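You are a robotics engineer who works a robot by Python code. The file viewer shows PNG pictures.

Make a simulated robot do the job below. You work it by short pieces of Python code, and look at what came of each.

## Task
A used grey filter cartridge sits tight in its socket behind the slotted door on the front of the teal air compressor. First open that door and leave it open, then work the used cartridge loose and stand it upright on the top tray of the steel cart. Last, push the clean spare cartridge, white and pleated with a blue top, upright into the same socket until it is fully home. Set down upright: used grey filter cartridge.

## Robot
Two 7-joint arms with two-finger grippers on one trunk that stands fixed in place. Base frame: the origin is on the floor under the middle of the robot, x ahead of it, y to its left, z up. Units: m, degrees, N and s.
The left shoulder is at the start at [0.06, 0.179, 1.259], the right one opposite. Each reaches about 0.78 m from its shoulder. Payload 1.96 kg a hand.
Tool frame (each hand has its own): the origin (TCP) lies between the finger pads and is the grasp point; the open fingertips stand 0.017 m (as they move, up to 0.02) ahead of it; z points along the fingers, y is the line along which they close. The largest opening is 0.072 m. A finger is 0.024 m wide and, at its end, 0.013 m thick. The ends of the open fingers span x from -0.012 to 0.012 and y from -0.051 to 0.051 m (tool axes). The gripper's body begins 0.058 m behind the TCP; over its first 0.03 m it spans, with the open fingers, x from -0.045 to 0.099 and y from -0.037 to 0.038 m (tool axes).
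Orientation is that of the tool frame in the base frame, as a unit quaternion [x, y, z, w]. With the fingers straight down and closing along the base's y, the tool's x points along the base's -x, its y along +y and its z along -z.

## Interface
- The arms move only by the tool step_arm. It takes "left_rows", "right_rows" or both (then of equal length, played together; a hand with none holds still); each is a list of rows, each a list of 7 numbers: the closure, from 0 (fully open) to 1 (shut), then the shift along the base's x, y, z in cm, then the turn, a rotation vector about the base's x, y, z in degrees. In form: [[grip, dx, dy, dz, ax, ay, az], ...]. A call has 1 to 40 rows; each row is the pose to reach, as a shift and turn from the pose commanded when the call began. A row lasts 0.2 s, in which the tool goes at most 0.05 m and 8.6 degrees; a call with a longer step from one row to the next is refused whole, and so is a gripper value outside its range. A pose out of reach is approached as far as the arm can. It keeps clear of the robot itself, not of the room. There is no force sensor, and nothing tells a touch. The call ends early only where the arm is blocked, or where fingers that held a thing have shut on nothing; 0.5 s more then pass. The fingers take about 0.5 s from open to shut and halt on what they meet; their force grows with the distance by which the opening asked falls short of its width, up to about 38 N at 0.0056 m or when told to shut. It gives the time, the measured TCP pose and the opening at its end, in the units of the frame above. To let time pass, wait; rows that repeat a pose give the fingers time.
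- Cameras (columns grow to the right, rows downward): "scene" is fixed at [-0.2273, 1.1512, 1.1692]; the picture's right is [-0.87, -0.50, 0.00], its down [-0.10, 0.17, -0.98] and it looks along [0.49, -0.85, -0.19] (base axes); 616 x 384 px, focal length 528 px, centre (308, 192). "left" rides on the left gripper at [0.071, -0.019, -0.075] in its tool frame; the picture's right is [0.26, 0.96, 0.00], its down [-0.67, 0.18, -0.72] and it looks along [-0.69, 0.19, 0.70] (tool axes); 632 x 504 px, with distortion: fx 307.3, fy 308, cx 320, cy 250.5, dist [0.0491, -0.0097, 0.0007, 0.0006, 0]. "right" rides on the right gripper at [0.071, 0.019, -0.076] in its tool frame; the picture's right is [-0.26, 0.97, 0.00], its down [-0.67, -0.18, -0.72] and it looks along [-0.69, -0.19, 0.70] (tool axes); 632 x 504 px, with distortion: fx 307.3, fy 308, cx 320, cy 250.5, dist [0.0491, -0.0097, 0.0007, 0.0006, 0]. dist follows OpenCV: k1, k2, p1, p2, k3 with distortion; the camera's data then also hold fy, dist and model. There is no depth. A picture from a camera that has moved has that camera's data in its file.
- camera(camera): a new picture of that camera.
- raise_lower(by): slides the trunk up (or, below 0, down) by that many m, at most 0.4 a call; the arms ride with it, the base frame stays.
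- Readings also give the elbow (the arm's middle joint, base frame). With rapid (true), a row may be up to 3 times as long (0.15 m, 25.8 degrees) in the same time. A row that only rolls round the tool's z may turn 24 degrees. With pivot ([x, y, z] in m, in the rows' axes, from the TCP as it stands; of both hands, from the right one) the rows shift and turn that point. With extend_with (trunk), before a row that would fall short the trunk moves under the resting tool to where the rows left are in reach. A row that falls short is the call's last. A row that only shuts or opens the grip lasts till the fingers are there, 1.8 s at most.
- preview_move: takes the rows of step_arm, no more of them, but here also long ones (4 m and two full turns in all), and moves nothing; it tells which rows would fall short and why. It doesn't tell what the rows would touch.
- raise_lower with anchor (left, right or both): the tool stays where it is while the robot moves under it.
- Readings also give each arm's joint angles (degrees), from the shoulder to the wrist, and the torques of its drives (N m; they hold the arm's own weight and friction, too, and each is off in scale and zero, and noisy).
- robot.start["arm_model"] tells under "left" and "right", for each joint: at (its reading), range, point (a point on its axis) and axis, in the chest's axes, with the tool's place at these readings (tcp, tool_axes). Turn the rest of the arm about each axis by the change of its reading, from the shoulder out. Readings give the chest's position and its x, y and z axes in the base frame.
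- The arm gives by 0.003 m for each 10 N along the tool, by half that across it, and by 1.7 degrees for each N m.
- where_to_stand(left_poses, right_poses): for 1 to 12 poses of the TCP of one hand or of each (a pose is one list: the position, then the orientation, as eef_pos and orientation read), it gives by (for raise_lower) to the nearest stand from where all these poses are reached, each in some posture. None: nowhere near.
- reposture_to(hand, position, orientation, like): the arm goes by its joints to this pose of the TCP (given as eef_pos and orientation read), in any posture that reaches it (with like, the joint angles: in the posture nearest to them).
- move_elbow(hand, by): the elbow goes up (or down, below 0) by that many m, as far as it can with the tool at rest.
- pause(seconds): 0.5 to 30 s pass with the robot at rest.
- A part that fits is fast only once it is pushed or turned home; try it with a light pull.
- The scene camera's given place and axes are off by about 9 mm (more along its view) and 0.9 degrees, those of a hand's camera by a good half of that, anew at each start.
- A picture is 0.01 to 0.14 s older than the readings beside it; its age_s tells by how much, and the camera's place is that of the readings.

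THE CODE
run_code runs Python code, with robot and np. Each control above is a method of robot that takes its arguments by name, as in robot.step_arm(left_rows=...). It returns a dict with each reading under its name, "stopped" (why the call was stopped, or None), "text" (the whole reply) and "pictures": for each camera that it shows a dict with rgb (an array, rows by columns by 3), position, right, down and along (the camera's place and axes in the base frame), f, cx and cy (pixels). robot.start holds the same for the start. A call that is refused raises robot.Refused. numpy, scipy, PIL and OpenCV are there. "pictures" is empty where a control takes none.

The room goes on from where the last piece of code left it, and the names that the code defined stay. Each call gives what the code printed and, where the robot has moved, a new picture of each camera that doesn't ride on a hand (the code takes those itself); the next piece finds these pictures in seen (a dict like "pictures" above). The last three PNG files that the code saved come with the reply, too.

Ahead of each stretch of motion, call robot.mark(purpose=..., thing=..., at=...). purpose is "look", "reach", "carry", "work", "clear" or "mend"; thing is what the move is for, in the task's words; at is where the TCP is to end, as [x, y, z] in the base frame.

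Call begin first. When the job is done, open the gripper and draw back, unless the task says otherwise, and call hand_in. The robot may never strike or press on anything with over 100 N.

Request:
begin()

```text
The code runs in /workdir/runs/start0.
t: 0.0
left_eef_pos: [0.3657, 0.3482, 1.1126]
left_orientation: [0.0, 1.0, -0.001, -0.001]
left_grip_width: 0.0723
left_joint angles: [27.7, 16.5, -1.3, 120.7, 0.6, 42.8, -29.4]
left_joint torques: [0.03, -10.23, 0.16, -4.64, -0.11, -0.08, 0.05]
left_elbow: [0.1566, 0.2301, 1.5058]
right_eef_pos: [0.4008, -0.0124, 1.1738]
right_orientation: [0.0, 1.0, 0.001, 0.001]
right_grip_width: 0.0721
right_joint angles: [-25.6, 14.1, 0.2, 110.5, 0.0, 55.0, 25.8]
right_joint torques: [0.19, -10.29, -0.69, -5.57, -0.1, 0.13, -0.12]
right_elbow: [0.1473, -0.1348, 1.5116]
trunk travel left (down, up): [-0.804, 0.186]
chest position: [0.0012, 0.0006, 1.2578]
chest axes: [[1.0, 0.0004, -0.0014], [-0.0004, 1.0, -0.0009], [0.0014, 0.0009, 1.0]]
at 0 s; pictures: scene
```

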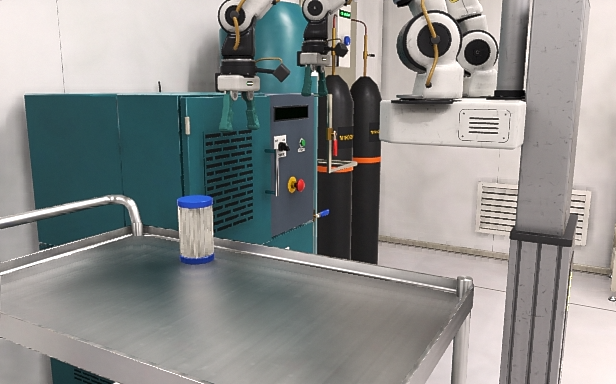

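```python
from PIL import Image
import cv2, json
print(robot.start.keys())
print(robot.start['text'])
print(json.dumps(robot.start['arm_model'], default=lambda o: o.tolist()))
def save(p, name, s=2, crop=None):
    im = Image.fromarray(p['rgb'])
    if crop: im = im.crop(crop)
    im = im.resize((int(im.width*s), int(im.height*s)), Image.LANCZOS)
    im.save(name)
P={}
for c in ['scene','left','right']:
    r = robot.camera(camera=c)
    P[c]=r['pictures'][c]
    print({k:v for k,v in P[c].items() if k!='rgb'})
    save(P[c], c+'0.png', 2 if c!='scene' else 2.5)
```

```text
dict_keys(['stopped', 'text', 't', 'left_eef_pos', 'left_orientation', 'left_grip_width', 'left_joint angles', 'left_joint torques', 'left_elbow', 'right_eef_pos', 'right_orientation', 'right_grip_width', 'right_joint angles', 'right_joint torques', 'right_elbow', 'trunk travel left (down, up)', 'chest position', 'chest axes', 'pictures', 'arm_model'])
t: 0.0
left_eef_pos: [0.3657, 0.3482, 1.1126]
left_orientation: [0.0, 1.0, -0.001, -0.001]
left_grip_width: 0.0723
left_joint angles: [27.7, 16.5, -1.3, 120.7, 0.6, 42.8, -29.4]
left_joint torques: [0.03, -10.23, 0.16, -4.64, -0.11, -0.08, 0.05]
left_elbow: [0.1566, 0.2301, 1.5058]
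right_eef_pos: [0.4008, -0.0124, 1.1738]
right_orientation: [0.0, 1.0, 0.001, 0.001]
right_grip_width: 0.0721
right_joint angles: [-25.6, 14.1, 0.2, 110.5, 0.0, 55.0, 25.8]
right_joint torques: [0.19, -10.29, -0.69, -5.57, -0.1, 0.13, -0.12]
right_elbow: [0.1473, -0.1348, 1.5116]
trunk travel left (down, up): [-0.804, 0.186]
chest position: [0.0012, 0.0006, 1.2578]
chest axes: [[1.0, 0.0004, -0.0014], [-0.0004, 1.0, -0.0009], [0.0014, 0.0009, 1.0]]
{"left": {"at": [27.7, 16.52, -1.35, 120.65, 0.58, 42.8, -29.4], "range": [[-129.0, 129.0], [-18.0, 155.0], [-147.0, 147.0], [2.0, 147.0], [-164.0, 164.0], [-115.0, 55.0], [-172.0, 172.0]], "point": [[0.0583, 0.1775, -0.0994], [0.0582, 0.1775, 0.0006], [0.0785, 0.1881, 0.0783], [0.1548, 0.229, 0.2498], [0.2364, 0.2747, 0.1999], [0.3627, 0.3459, 0.0441], [0.3629, 0.3459, -0.0259]], "axis": [[-0.0014, -0.0009, 1.0], [-0.4648, 0.8854, 0.0001], [-0.2505, -0.1314, -0.9592], [-0.4847, 0.8747, 0.0068], [-0.5933, -0.3344, 0.7322], [-0.4912, 0.8711, -0.0001], [-0.002, -0.001, 1.0]], "slides": [false, false, false, false, false, false, false], "tcp": [0.3631, 0.3461, -0.1439], "tool_axes": [[-1.0, -0.0004, -0.002], [-0.0004, 1.0, 0.001], [0.002, 0.001, -1.0]]}, "right": {"at": [-25.62, 14.12, 0.24, 110.53, -0.02, 54.98, 25.84], "range": [[-129.0, 129.0], [-18.0, 155.0], [-147.0, 147.0], [2.0, 147.0], [-164.0, 164.0], [-115.0, 55.0], [-172.0, 172.0]], "point": [[0.0583, -0.1796, -0.0997], [0.0582, -0.1796, 0.0003], [0.0759, -0.1712, 0.0789], [0.1474, -0.1368, 0.2538], [0.2393, -0.0922, 0.2255], [0.397, -0.0156, 0.1047], [0.3975, -0.0153, 0.0347]], "axis": [[0.0014, 0.0009, -1.0], [-0.4324, 0.9017, 0.0002], [0.2186, 0.1047, 0.9702], [-0.4361, 0.8999, 0.0012], [0.7408, 0.3598, -0.5672], [-0.4363, 0.8998, 0.0009], [0.0069, 0.0043, -1.0]], "slides":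 [false, false, false, false, false, false, false], "tcp": [0.3983, -0.0148, -0.0833], "tool_axes": [[-1.0, -0.0004, -0.0069], [-0.0005, 1.0, 0.0043], [0.0069, 0.0043, -1.0]]}}
{'position': array([-0.2273,  1.1512,  1.1692]), 'right': array([-0.8669, -0.4985,  0.    ]), 'down': array([-0.0961,  0.1671, -0.9813]), 'along': array([ 0.4891, -0.8506, -0.1927]), 'f': 527.5, 'cx': 308.0, 'cy': 192.0, 'age_s': 0.063}
{'position': array([0.2957, 0.3282, 1.1875]), 'right': array([-2.617e-01,  9.652e-01, -1.000e-04]), 'down': array([0.6751, 0.1831, 0.7147]), 'along': array([ 0.6897,  0.187 , -0.6995]), 'f': 307.3, 'cx': 320.0, 'cy': 250.5, 'fy': 308.0, 'dist': array([ 0.0491, -0.0097,  0.0007,  0.0006,  0.    ]), 'model': 'radial', 'age_s': 0.044}
{'position': array([0.3303, 0.0054, 1.2483]), 'right': array([0.2604, 0.9655, 0.0043]), 'down': array([ 0.6716, -0.1843,  0.7176]), 'along': array([ 0.6937, -0.1839, -0.6963]), 'f': 307.3, 'cx': 320.0, 'cy': 250.5, 'fy': 308.0, 'dist': array([ 0.0491, -0.0097,  0.0007,  0.0006,  0.    ]), 'model': 'radial', 'age_s': 0.024}
at 0 s; pictures: scene0.png, left0.png, right0.png
```

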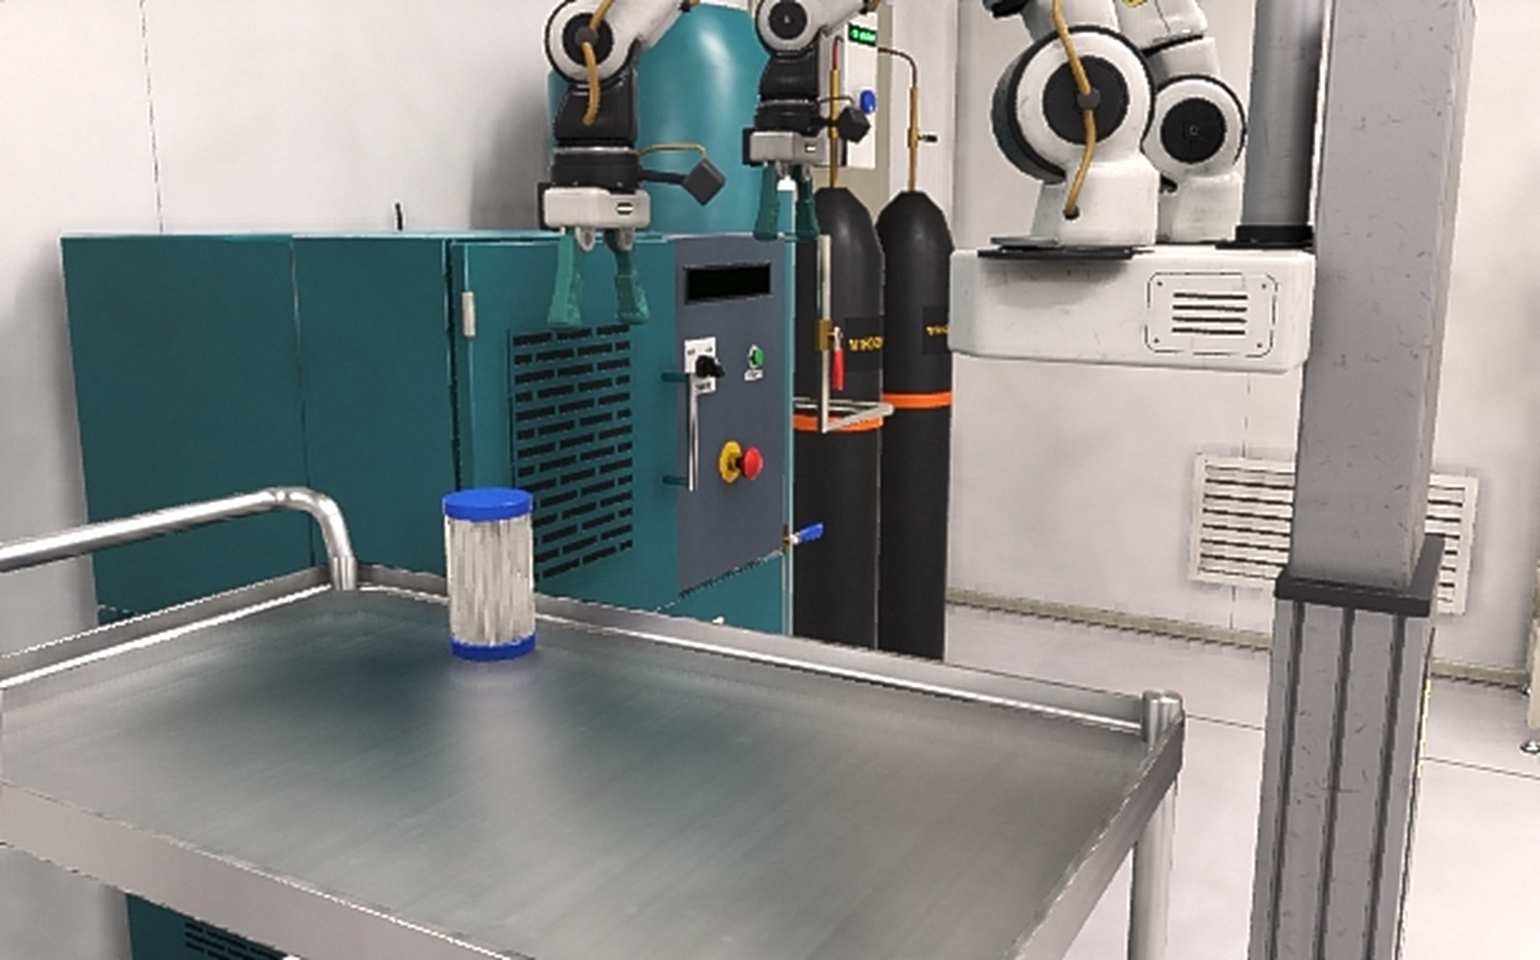

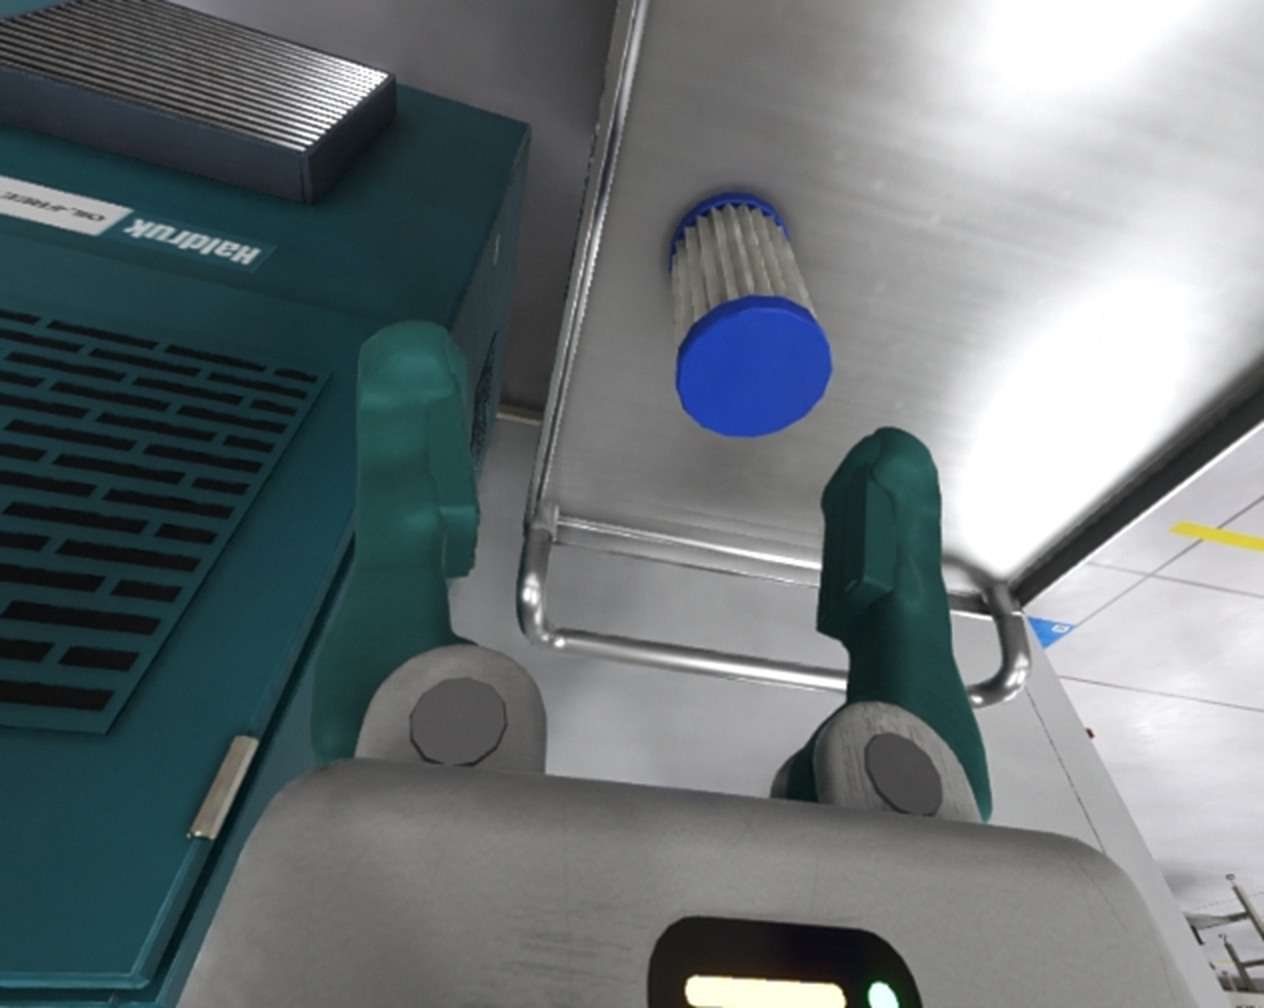

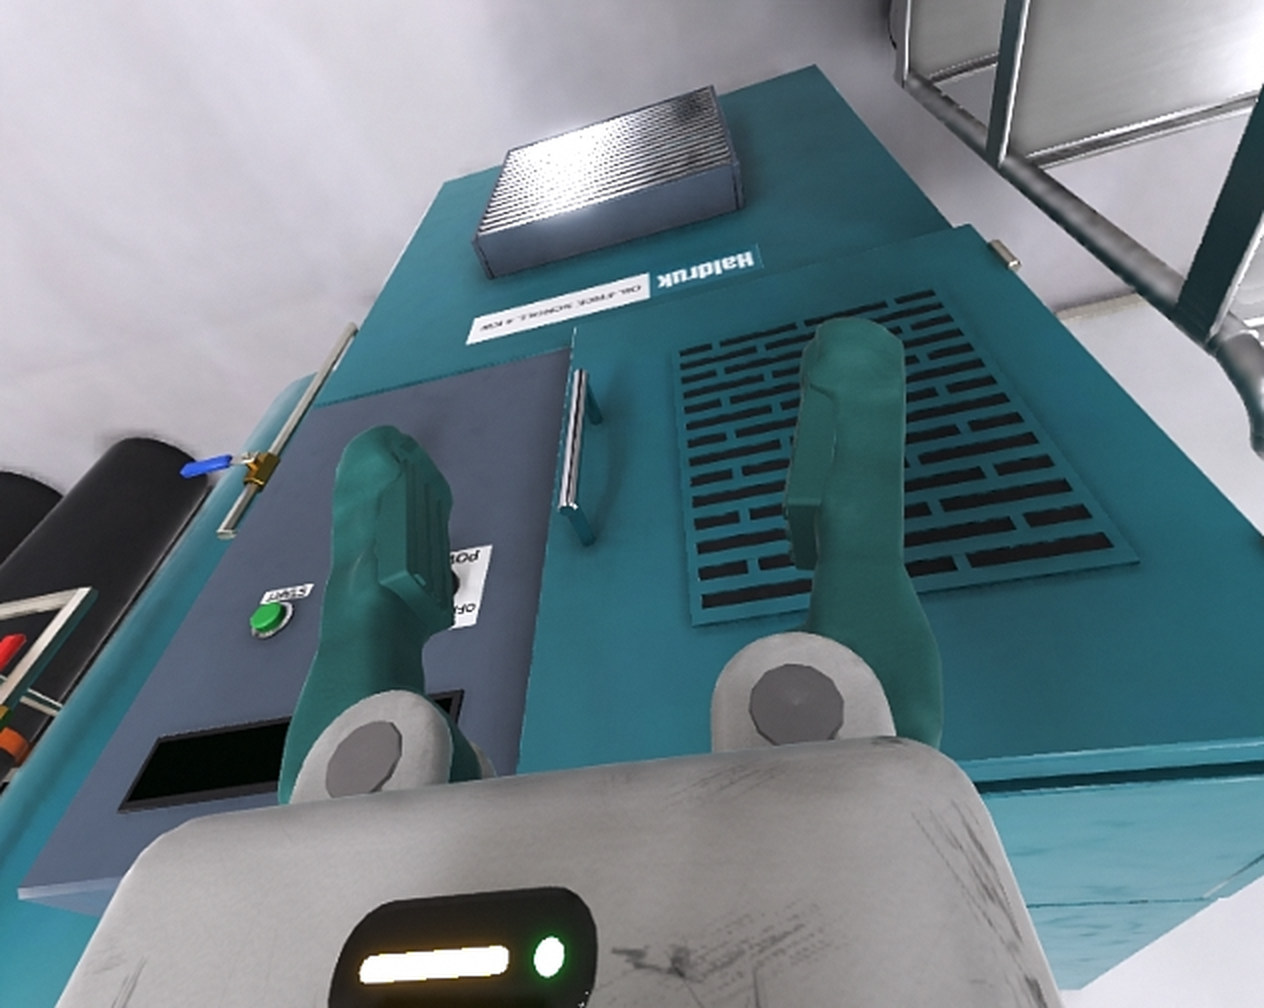

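```python
from PIL import ImageDraw
from scipy.spatial.transform import Rotation as Rot
def K(p): return np.array([[p['f'],0,p['cx']],[0,p.get('fy',p['f']),p['cy']],[0,0,1.]])
def Rm(p): return np.array([p['right'],p['down'],p['along']]).T
def ray(p,uv):
    d = p.get('dist')
    n = cv2.undistortPoints(np.array([[uv]],float),K(p),None if d is None else np.array(d))[0,0]
    v = Rm(p)@np.array([n[0],n[1],1]); return np.array(p['position']), v/np.linalg.norm(v)
def proj(p,X):
    X=np.atleast_2d(np.array(X,float)); c=(X-p['position'])@Rm(p)
    d=p.get('dist'); 
    uv,_=cv2.projectPoints(c,np.zeros(3),np.zeros(3),K(p),np.zeros(5) if d is None else np.array(d))
    return uv[:,0]
def tri(*obs):
    A=np.zeros((3,3));b=np.zeros(3)
    for p,uv in obs:
        o,v=ray(p,uv);M=np.eye(3)-np.outer(v,v);A+=M;b+=M@o
    X=np.linalg.solve(A,b)
    return X.round(4),[ (proj(p,X)[0]-uv).round(1) for p,uv in obs]
def hit(p,uv,ax,val):
    o,v=ray(p,uv); return (o+v*(val-o[ax])/v[ax]).round(4)
def zoom(p,name,box,s=6,step=10,pts=None,gain=1.0):
    a=p['rgb']
    if gain!=1: a=(255*(a/255.)**(1/gain)).astype(np.uint8)
    im=Image.fromarray(a).crop(box); im=im.resize((im.width*s,im.height*s),Image.BICUBIC)
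    d=ImageDraw.Draw(im)
    for u in range((box[0]//step+1)*step,box[2],step):
        x=(u-box[0]+.5)*s; d.line([x,0,x,8],fill='red'); d.text((x+2,8),str(u),fill='red')
        for v in range((box[1]//step+1)*step,box[3],step):
            y=(v-box[1]+.5)*s; d.ellipse([x-1,y-1,x+1,y+1],fill='red')
    for v in range((box[1]//step+1)*step,box[3],step):
        y=(v-box[1]+.5)*s; d.line([0,y,8,y],fill='red'); d.text((10,y-5),str(v),fill='red')
    if pts is not None:
        for u,v in proj(p,pts):
            x=(u-box[0]+.5)*s;y=(v-box[1]+.5)*s; d.ellipse([x-2,y-2,x+2,y+2],fill='yellow')
    im.save(name)
zoom(P['scene'],'a.png',(160,80,340,280),6,gain=1.4)
zoom(P['right'],'b.png',(240,140,400,330),6,gain=1.2)
zoom(P['right'],'c.png',(440,90,632,410),4,gain=1.2)
```

```text
at 0 s; pictures: a.png, b.png, c.png
```

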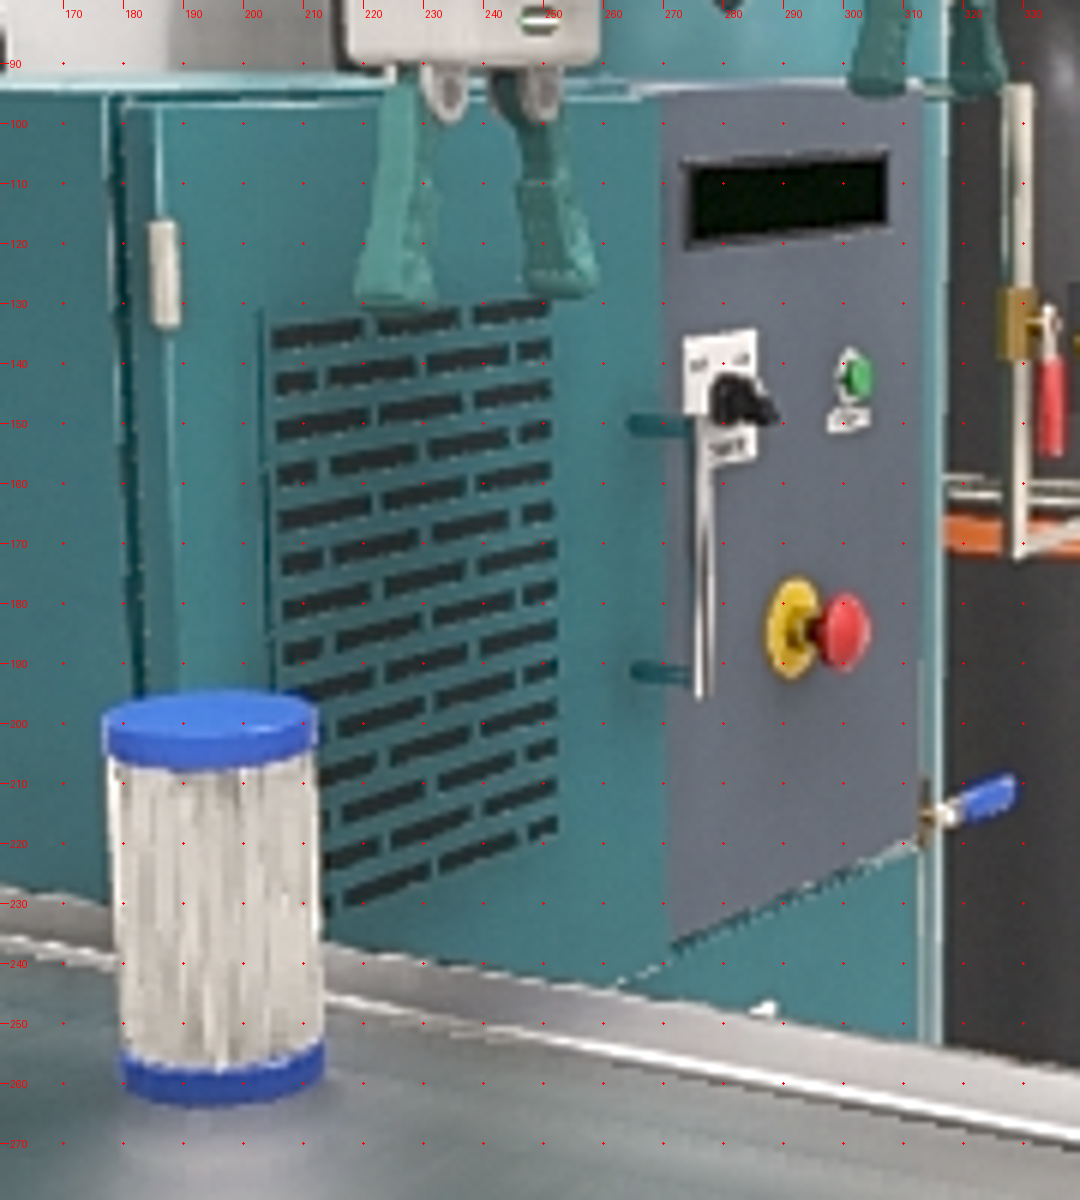

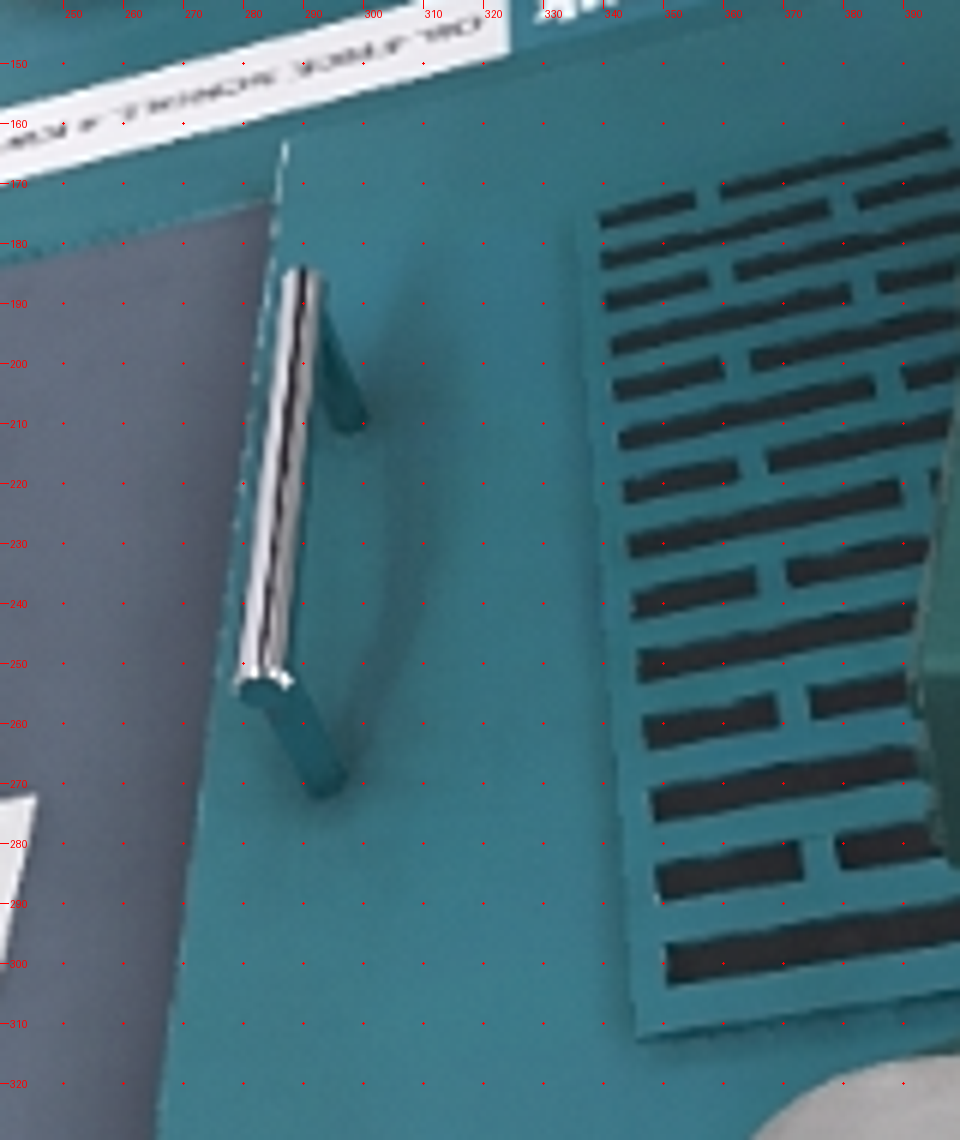

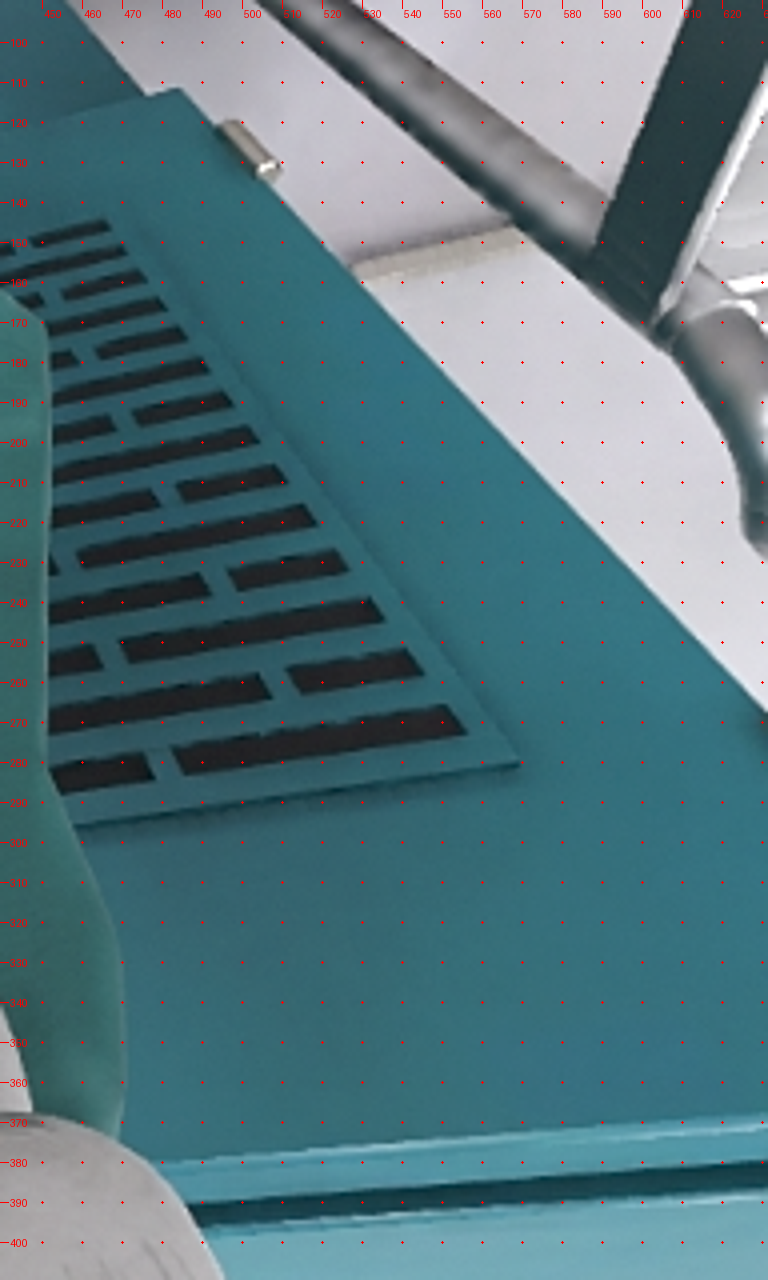

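```python
zoom(P['left'],'a.png',(0,130,220,504),4,gain=1.7)
zoom(P['left'],'b.png',(250,70,440,340),5,gain=1.2)
zoom(P['scene'],'c.png',(0,170,616,384),2,step=20,gain=1.2)
```

```text
at 0 s; pictures: a.png, b.png, c.png
```

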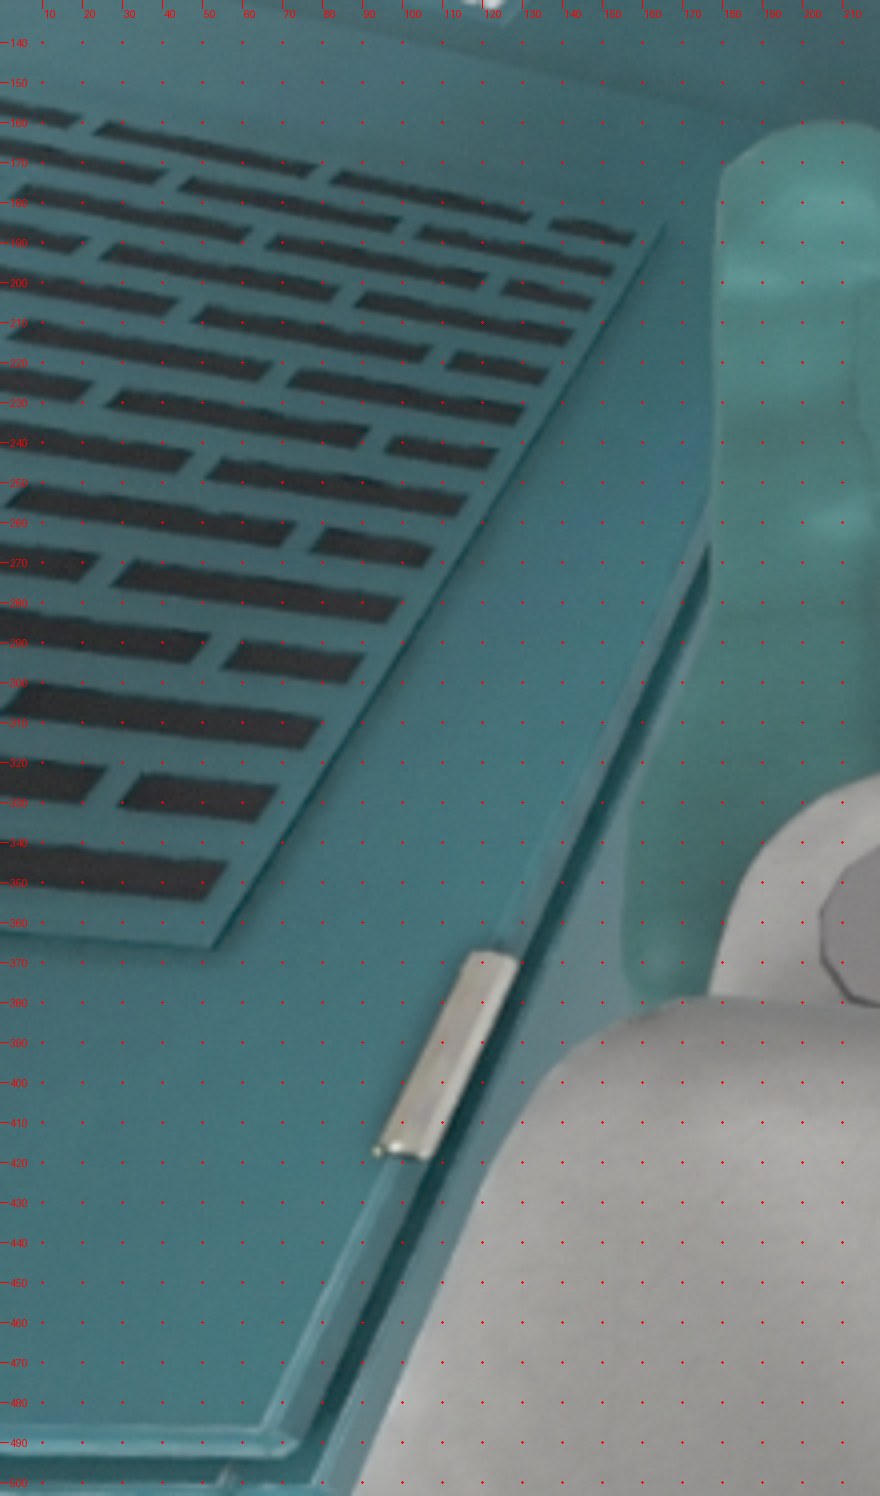

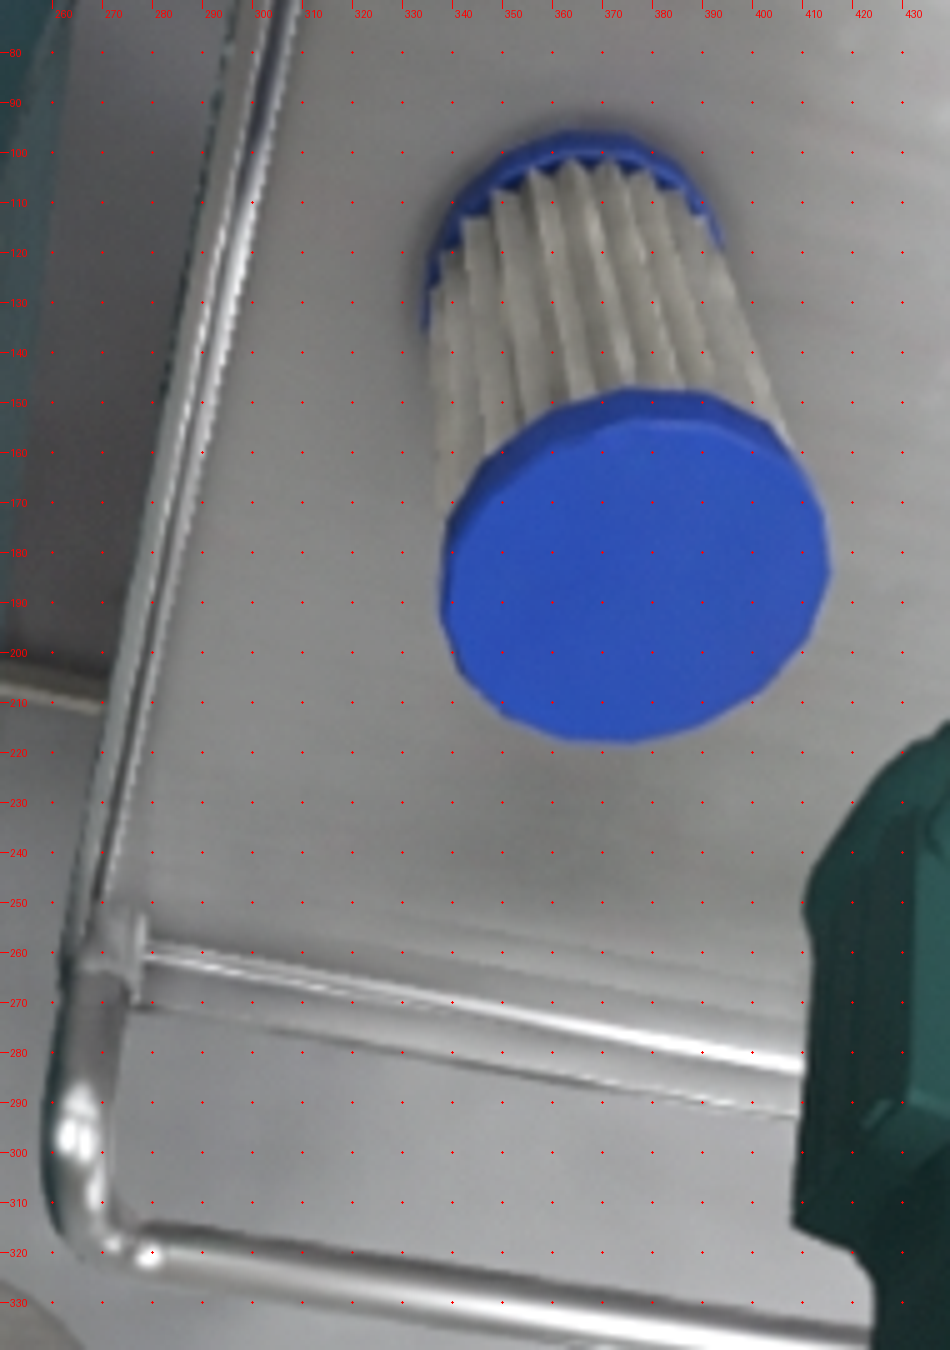

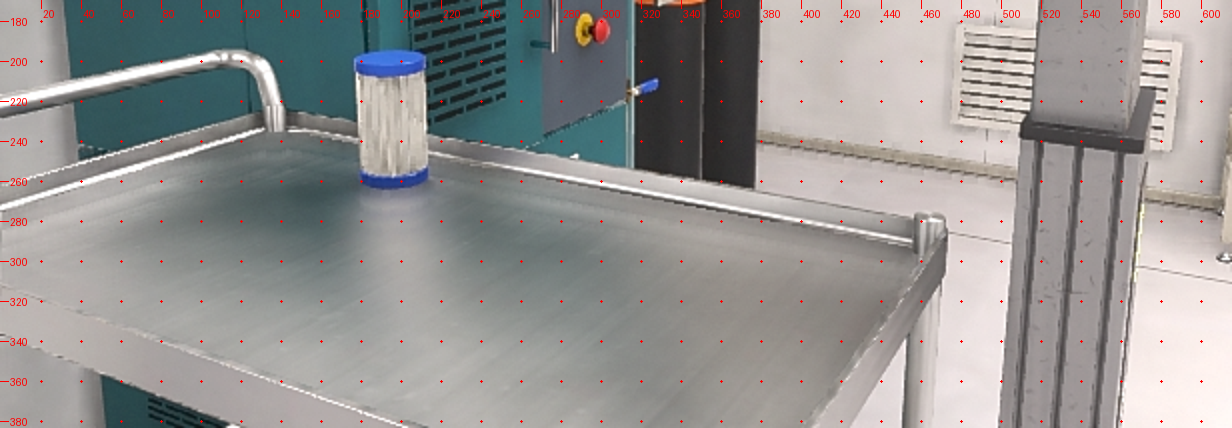

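```python
from scipy.optimize import least_squares
S0,L0,R0=P['scene'],P['left'],P['right']
for n,p in P.items(): p['cam']=n
obs={
 'slotTL':[(S0,(204.8,134.0)),(L0,(50,355)),(R0,(556.3,273))],
 'plateTL':[(S0,(203.2,130.8)),(L0,(52.3,366.3)),(R0,(569,280.3))],
 'slotBL':[(L0,(158.5,187.7)),(R0,(465.5,144.2))],
 'slotTR':[(S0,(251.2,129)),(R0,(350.8,303.7))],
 'slotBR':[(S0,(252.3,218.3)),(R0,(339,175))],
 'barTop':[(S0,(276.6,148.5)),(R0,(283.5,254))],
 'barBot':[(S0,(276.7,196)),(R0,(290,185.5))],
 'postT':[(S0,(265,150.2)),(R0,(294,269.5))],
 'postB':[(S0,(265.5,191.2)),(R0,(298,209.5))],
 'hingeT':[(S0,(186.7,116.3)),(L0,(100,418))],
 'hingeB':[(S0,(187.3,134)),(L0,(122.5,369))],
 'doorTL':[(S0,(185.5,96.7)),(L0,(65,486.5))],
 'spareTop':[(S0,(194.5,198.3)),(L0,(377,185.5))],
 'green':[(S0,(302.8,142.3)),(R0,(133,308))],
 's2':[(L0,(133,183.3)),(R0,(443.5,149))],
}
for k,o in obs.items(): print(k,*tri(*o))
known=[(S0,(225.5,130.7),(0.3657,0.3482+.0435,1.1126-.017)),(S0,(252.7,129),(0.3657,0.3482-.0435,1.1126-.017)),
       (S0,(306,95.5),(0.4008,-.0124+.0435,1.1738-.017)),(S0,(322,96),(0.4008,-.0124-.0435,1.1738-.017))]
for p,uv,X in known: print(proj(p,X),uv)
CAL={c:np.zeros(6) for c in ['scene','left','right']}
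def cor(p,d=None):
    if d is None: d=CAL[p['cam']]
    q=dict(p); R=Rm(p); q['position']=p['position']+R@d[:3]; R2=R@Rot.from_rotvec(d[3:]).as_matrix()
    q['right'],q['down'],q['along']=R2.T; return q
def BA(obs,known,extra=None,verbose=True):
    names=list(obs); cams=['scene','left','right']
    x0=np.concatenate([np.zeros(18)]+[tri(*obs[k])[0] for k in names])
    sig=np.concatenate([[.005,.005,.008]+[np.radians(.52)]*3]+[[.003,.003,.004]+[np.radians(.3)]*3]*2)
    def f(x):
        c={n:x[6*i:6*i+6] for i,n in enumerate(cams)}; X={k:x[18+3*i:21+3*i] for i,k in enumerate(names)}
        r=[x[:18]/sig]
        for k in names:
            for p,uv in obs[k]: r.append((proj(cor(p,c[p['cam']]),X[k])[0]-uv)/0.7)
        for p,uv,Y in known: r.append((proj(cor(p,c[p['cam']]),Y)[0]-uv)/1.2)
        if extra: r.append(np.array(extra(X,c)))
        return np.concatenate(r)
    s=least_squares(f,x0,loss='soft_l1',x_scale=0.01)
    cov=np.linalg.inv(s.jac.T@s.jac); sd=np.sqrt(np.diag(cov))
    for i,n in enumerate(cams):
        CAL[n]=s.x[6*i:6*i+6]; print(n,(CAL[n][:3]*1000).round(1),np.degrees(CAL[n][3:]).round(2))
    X={k:s.x[18+3*i:21+3*i] for i,k in enumerate(names)}
    if verbose:
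        for i,k in enumerate(names): print(k,X[k].round(4),(sd[18+3*i:21+3*i]*1000).round(1),[tuple((proj(cor(p),X[k])[0]-uv).round(1).tolist()) for p,uv in obs[k]])
    print('cost',s.cost)
    return X
def ex(X,c):
    r=[]
    for a,b in [('slotTL','slotBL'),('slotTR','slotBR'),('barTop','barBot'),('postT','postB'),('hingeT','hingeB')]: r+=list((X[a]-X[b])[:2]/.0007)
    for a,b in [('slotTL','slotTR'),('slotBL','slotBR')]: r.append((X[a]-X[b])[2]/.0007)
    return r
del obs['s2']
X=BA(obs,known,ex)
```

```text
slotTL [0.6195 0.1673 1.0561] [array([2.2, 2.1]), array([2.9, 2. ]), array([2.7, 5.1])]
plateTL [0.6202 0.1733 1.065 ] [array([1.8, 1.8]), array([2.5, 1.4]), array([2.4, 4.6])]
slotBL [0.6154 0.1649 0.7946] [array([-0.1, -0.9]), array([0.3, 0.8])]
slotTR [ 0.6276 -0.0336  1.0539] [array([2. , 2.2]), array([3.6, 6.4])]
slotBR [ 0.6213 -0.0304  0.8038] [array([3.8, 1.9]), array([4.4, 5.8])]
barTop [ 0.5873 -0.1027  0.9967] [array([2.9, 1.8]), array([4.7, 6.4])]
barBot [ 0.5836 -0.1     0.8605] [array([3.8, 1.5]), array([5.2, 6.2])]
postT [ 0.6276 -0.1033  0.9886] [array([2.8, 2. ]), array([4.3, 6.3])]
postB [ 0.6231 -0.1002  0.8699] [array([3.6, 1.8]), array([4.7, 5.9])]
hingeT [0.6273 0.2246 1.1032] [array([0.6, 1.2]), array([-0.6,  4.1])]
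hingeB [0.6267 0.2249 1.0623] [array([0.8, 1.2]), array([-0. ,  3.9])]
doorTL [0.6328 0.2206 1.1478] [array([0.3, 1.1]), array([-1.5,  4.8])]
spareTop [0.433  0.4181 0.9643] [array([2.8, 1.8]), array([1.7, 6.9])]
green [ 0.6461 -0.3568  0.9902] [array([3.5, 1.2]), array([6.8, 5.6])]
s2 [0.6133 0.132  0.7979] [array([-0.2, -1.6]), array([0.5, 1.3])]
[[232.80329158 130.00668847]] (225.5, 130.7)
[[260.57198066 126.99864401]] (252.7, 129)
[[313.79585888  93.64938178]] (306, 95.5)
[[330.59420047  93.35718743]] (322, 96)
scene [ 2.1 -0.1 -6.9] [ 0.12  0.8  -0.36]
left [-4.9  0.5 -2.8] [-0.14 -0.24  0.22]
right [ 2.8  0.7 -3. ] [-0.08  0.25  0.04]
slotTL [0.6046 0.1645 1.0633] [3.5 3.6 2.1] [(0.1, 0.1), (-0.0, -0.1), (0.0, 0.0)]
plateTL [0.6058 0.1706 1.072 ] [3.5 3.6 2.1] [(-0.5, -0.3), (-0.1, -0.1), (-0.0, -0.1)]
slotBL [0.6045 0.1645 0.8128] [3.6 3.7 4.1] [(-0.0, 0.2), (0.1, -0.0)]
slotTR [ 0.605  -0.0293  1.0632] [3.7 4.4 2.2] [(0.2, 0.2), (0.1, 0.2)]
slotBR [ 0.605  -0.0293  0.8129] [3.7 4.5 4.1] [(0.1, 0.3), (0.0, 0.0)]
barTop [ 0.5675 -0.0968  1.0071] [3.7 4.9 2.9] [(-0.2, -0.2), (-0.2, -0.1)]
barBot [ 0.5674 -0.0969  0.8701] [3.7 5.  4. ] [(-0.1, -0.0), (0.2, 0.0)]
postT [ 0.6053 -0.0967  0.9995] [4.  5.  2.9] [(0.2, 0.0), (0.1, 0.0)]
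postB [ 0.6053 -0.0967  0.8799] [4. 5. 4.] [(0.0, 0.1), (0.0, 0.1)]
hingeT [0.6085 0.2224 1.1079] [4.1 3.8 2.1] [(-0.2, -0.1), (-0.2, -0.1)]
hingeB [0.6085 0.2223 1.0685] [4.1 3.8 2.3] [(-0.1, -0.6), (0.1, -0.1)]
doorTL [0.6116 0.2199 1.1506] [4.9 4.  2.1] [(0.1, 0.6), (0.0, 0.1)]
spareTop [0.4277 0.4083 0.9671] [2.9 3.8 2.4] [(0.3, 0.2), (0.0, 0.1)]
green [ 0.6204 -0.3385  1.0018] [6.3 9.6 4.4] [(-0.1, -0.1), (-0.0, -0.0)]
cost 6.799787316816596
at 0 s; pictures: none, as the robot has not moved
```

```python
s,l,r=cor(S0),cor(L0),cor(R0)
print('door BR',hit(r,(287,163),0,.608),'BL',hit(r,(484,111.5),0,.608),'edge',hit(r,(265.5,328),0,.608))
print('hinge low', hit(r,(497,121),0,.608),hit(r,(507,131.5),0,.608))
print('panel', hit(r,(284,172.7),0,.63),hit(s,(271.5,237.7),0,.63), tri((r,(157,203)),(s,(313,219.5))))
print('spare bottom', hit(s,(196.5,257.5),1,.4083),hit(s,(177,198.5),2,.967), hit(l,(338.5,189),2,.967),hit(l,(415.5,183),2,.967),hit(l,(380,153.5),2,.967),hit(l,(372,218),2,.967))
for z in [.84,.845,.85]:
    print(z,hit(l,(367,95.5),2,z),hit(s,(196,263.8),2,z))
print('post',tri((l,(270,262)),(s,(137,222))))
print('bend',tri((l,(281,320)),(s,(110,199))))
for uv in [(465,278),(340,258),(230,240),(3,309),(200,383),(410,380)]:
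    print(uv,hit(s,uv,2,.875))
for uv in [(300,70),(275,200),(310,0),(520,300),(630,190)]:
    print(uv,hit(l,uv,2,.875))
print('box',[hit(r,uv,0,.63) for uv in [(370,104),(246,139)]], tri((r,(370,104)),(l,(153,102))), tri((r,(368,80)),(l,(154,76))),tri((r,(407,33)),(l,(264,62))))
```

```text
door BR [ 0.608  -0.126   0.7271] BL [0.608  0.2207 0.7244] edge [ 0.608  -0.1266  1.0749]
hinge low [0.608  0.2257 0.7643] [0.608  0.2259 0.8007]
panel [ 0.63   -0.1405  0.7202] [ 0.63   -0.1652  0.7202] (array([ 0.6255, -0.42  ,  0.7248]), [array([-1. , -0.7]), array([-0.6, -0.1])])
spare bottom [0.4282 0.4083 0.8508] [0.4562 0.4255 0.967 ] [0.4392 0.3777 0.967 ] [0.4171 0.4386 0.967 ] [0.3997 0.3992 0.967 ] [0.462  0.4176 0.967 ]
0.84 [0.401  0.4028 0.84  ] [0.4255 0.4134 0.84  ]
0.845 [0.3995 0.4017 0.845 ] [0.4155 0.4246 0.845 ]
0.85 [0.398  0.4006 0.85  ] [0.4056 0.4358 0.85  ]
post (array([0.6561, 0.3399, 0.8745]), [array([0.5, 1.8]), array([1. , 0.8])])
bend (array([0.7096, 0.37  , 0.9318]), [array([-0.4, -2.6]), array([-1.1, -1.5])])
(465, 278) [-0.0618  0.3262  0.875 ]
(340, 258) [0.1565 0.3364 0.875 ]
(230, 240) [0.3953 0.3453 0.875 ]
(3, 309) [0.4538 0.7698 0.875 ]
(200, 383) [0.1019 0.7785 0.875 ]
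(410, 380) [-0.0829  0.6651  0.875 ]
(300, 70) [0.3858 0.3281 0.875 ]
(275, 200) [0.5347 0.3281 0.875 ]
(310, 0) [0.3366 0.3257 0.875 ]
(520, 300) [0.637  0.7684 0.875 ]
(630, 190) [0.4147 0.7334 0.875 ]
box [array([0.63  , 0.053 , 0.5152]), array([ 0.63  , -0.2547,  0.5208])] (array([0.6285, 0.0527, 0.516 ]), [array([-0.1, -0.5]), array([0.1, 0.6])]) (array([0.5819, 0.0561, 0.5037]), [array([-0.2, -0.7]), array([0.1, 0.8])]) (array([0.6339, 0.2247, 0.0497]), [array([-0.2, -1. ]), array([0., 1.])])
at 0 s; pictures: none, as the robot has not moved
```

```python
from scipy.spatial.transform import Slerp
from scipy.interpolate import PchipInterpolator, CubicSpline
np.set_printoptions(suppress=True,precision=4,linewidth=160)
Rdown=Rot.from_quat([0,1,0,0])
def ori(yaw,pitch,roll=0):
    # pitch: degrees the fingers point below horizontal; yaw: heading
    return Rot.from_euler('z',yaw,degrees=True)*Rot.from_euler('y',pitch-90,degrees=True)*Rdown*Rot.from_euler('z',roll,degrees=True)
print(ori(0,45).as_matrix())
ST=dict(robot.start)
CMD={h:[np.array(ST[h+'_eef_pos']),Rot.from_quat(ST[h+'_orientation']),0.0] for h in ['left','right']}
def rows(h,poses):
    p0,R0_,_=CMD[h]
    return [[float(g)]+((np.array(p)-p0)*100).tolist()+(R*R0_.inv()).as_rotvec(degrees=True).tolist() for p,R,g in poses]
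def prev(left=None,right=None):
    kw={}
    if left: kw['left_rows']=rows('left',left)
    if right: kw['right_rows']=rows('right',right)
    r=robot.preview_move(**kw); print(r['text']); return r
AM=robot.start['arm_model']
def fk(h,q,chest=None):
    m=AM[h]; pts=np.array(m['point']+[m['tcp']]); ax=np.array(m['axis']); T=np.array(m['tool_axes']).T
    for i in range(7):
        R=Rot.from_rotvec(ax[i]/np.linalg.norm(ax[i])*np.radians(q[i]-m['at'][i])).as_matrix()
        pts[i+1:]=(pts[i+1:]-pts[i])@R.T+pts[i]; ax[i+1:]=ax[i+1:]@R.T; T=R@T
    return pts+np.array(ST['chest position'] if chest is None else chest),Rot.from_matrix(T)
H=np.array([.608,.224,0]); BAR=np.array([.5675,-.097,.95])
def barat(th): return H+Rot.from_euler('z',-th,degrees=True).apply(BAR-H)
pre=(BAR+[-.09,0.0,.03],ori(0,45),.4)
for y0,y1,pt in [(5,-90,45),(-10,-75,45),(-15,-70,40),(10,-85,50)]:
    L=[pre]+[(barat(t),ori(y0+(y1-y0)*t/95,pt),.4) for t in np.linspace(0,95,8)]
    Rr=[([.40,-.28,1.02],ori(55,75),0)]*len(L)
    print(y0,y1,pt); r_=prev(L,Rr)
print(r_.keys())
```

```text
[[-0.7071  0.      0.7071]
 [ 0.      1.      0.    ]
 [-0.7071  0.     -0.7071]]
5 -90 45
every row is in reach
-10 -75 45
every row is in reach
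-15 -70 40
every row is in reach
10 -85 50
every row is in reach
dict_keys(['stopped', 'text', 'every row is in reach', 'pictures'])
at 0 s; pictures: scene
```

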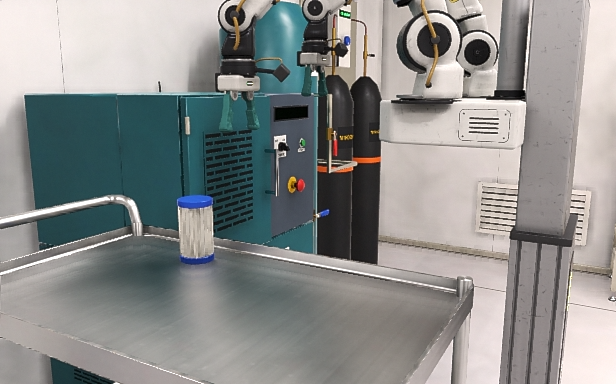

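```python
def path(h,wps,v=0.035,w=6.5,n=None,start=None):
    s0=CMD[h] if start is None else start
    W=[(np.array(s0[0]),s0[1],s0[2])]+[(np.array(p,float),R,g) for p,R,g in wps]
    d=[max(np.linalg.norm(b[0]-a[0])/v,np.degrees((b[1]*a[1].inv()).magnitude())/w,0.3) for a,b in zip(W,W[1:])]
    T=np.concatenate([[0],np.cumsum(d)])
    fp=PchipInterpolator(T,np.array([a[0] for a in W])); fr=Slerp(T,Rot.concatenate([a[1] for a in W]))
    if n is None: n=int(np.ceil(T[-1]))+2
    wt=np.ones(n)
    if n>=5: wt[0]=wt[-1]=.35; wt[1]=wt[-2]=.75
    elif n>=3: wt[0]=wt[-1]=.6
    ts=np.clip(np.cumsum(wt)/wt.sum()*T[-1],0,T[-1])
    return [(fp(t),fr(t),float(np.interp(t,T,[a[2] for a in W]))) for t in ts]
LOG=[]
def go(left=None,right=None,quiet=False,**kw):
    global ST
    if left: kw['left_rows']=rows('left',left)
    if right: kw['right_rows']=rows('right',right)
    r=robot.step_arm(**kw); ST=r; LOG.append(r)
    for h,ps in (('left',left),('right',right)):
        if ps:
            if r['stopped']: CMD[h]=[np.array(r[h+'_eef_pos']),Rot.from_quat(r[h+'_orientation']),ps[-1][2]]
            else: CMD[h]=[np.array(ps[-1][0],float),ps[-1][1],ps[-1][2]]
    if not quiet or r['stopped']: print(r['text'])
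    for h,ps in (('left',left),('right',right)):
        if ps: print(h,'err mm',((np.array(r[h+'_eef_pos'])-ps[-1][0])*1000).round(1),'deg',(Rot.from_quat(r[h+'_orientation'])*ps[-1][1].inv()).as_rotvec(degrees=True).round(1),'stopped',r['stopped'])
    return r
def pic(c):
    p=robot.camera(camera=c)['pictures'][c]; p['cam']=c; return p
BAR=np.array([.5675,-.097,.955])
Lp=path('left',[(BAR+[-.075,-.004,.03],ori(5,45),.35)])
n=len(Lp)
Rp=path('right',[([.455,-.27,1.04],ori(62,68),0)],n=n-2); Rp+= [Rp[-1]]*2
print(n); pr=prev(Lp,Rp)
if 'every row is in reach' in pr['text']:
    robot.mark(purpose='reach',thing='handle of the slotted door',at=BAR.tolist())
    go(Lp,Rp)
    L1,R1=pic('left'),pic('right'); save(L1,'a.png'); save(R1,'b.png')
```

```text
16
every row is in reach
t: 5.0
left_eef_pos: [0.4899, -0.103, 0.9867]
left_orientation: [-0.039, 0.923, 0.018, 0.382]
left_grip_width: 0.0468
left_joint angles: [-82.2, 70.1, -46.5, 97.7, 3.6, 4.3, 70.0]
left_joint torques: [0.23, -14.06, -5.83, -2.15, -0.19, -0.45, 0.01]
left_elbow: [0.1206, -0.0806, 1.3276]
right_eef_pos: [0.4545, -0.2703, 1.0419]
right_orientation: [-0.507, 0.84, 0.101, 0.164]
right_grip_width: 0.0721
right_joint angles: [35.6, 37.0, 14.4, 109.7, 24.1, 35.3, -106.2]
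right_joint torques: [0.02, -12.38, 0.73, -4.17, 0.07, 0.3, -0.14]
right_elbow: [0.2193, -0.2803, 1.4567]
left joints allow a turn about the tool's z of: [310.0, -10.0]
right joints allow a turn about the tool's z of: [120.0, -130.0]
trunk travel left (down, up): [-0.804, 0.186]
chest position: [0.0026, -0.0015, 1.2574]
chest axes: [[1.0, 0.0, -0.0016], [0.0, 1.0, 0.0015], [0.0016, -0.0015, 1.0]]
left err mm [-2.6 -2.   1.7] deg [ 0.2  0.  -0.1] stopped None
right err mm [-0.5 -0.3  1.9] deg [0.3 0.1 0.3] stopped None
at 5 s; pictures: scene, a.png, b.png
```

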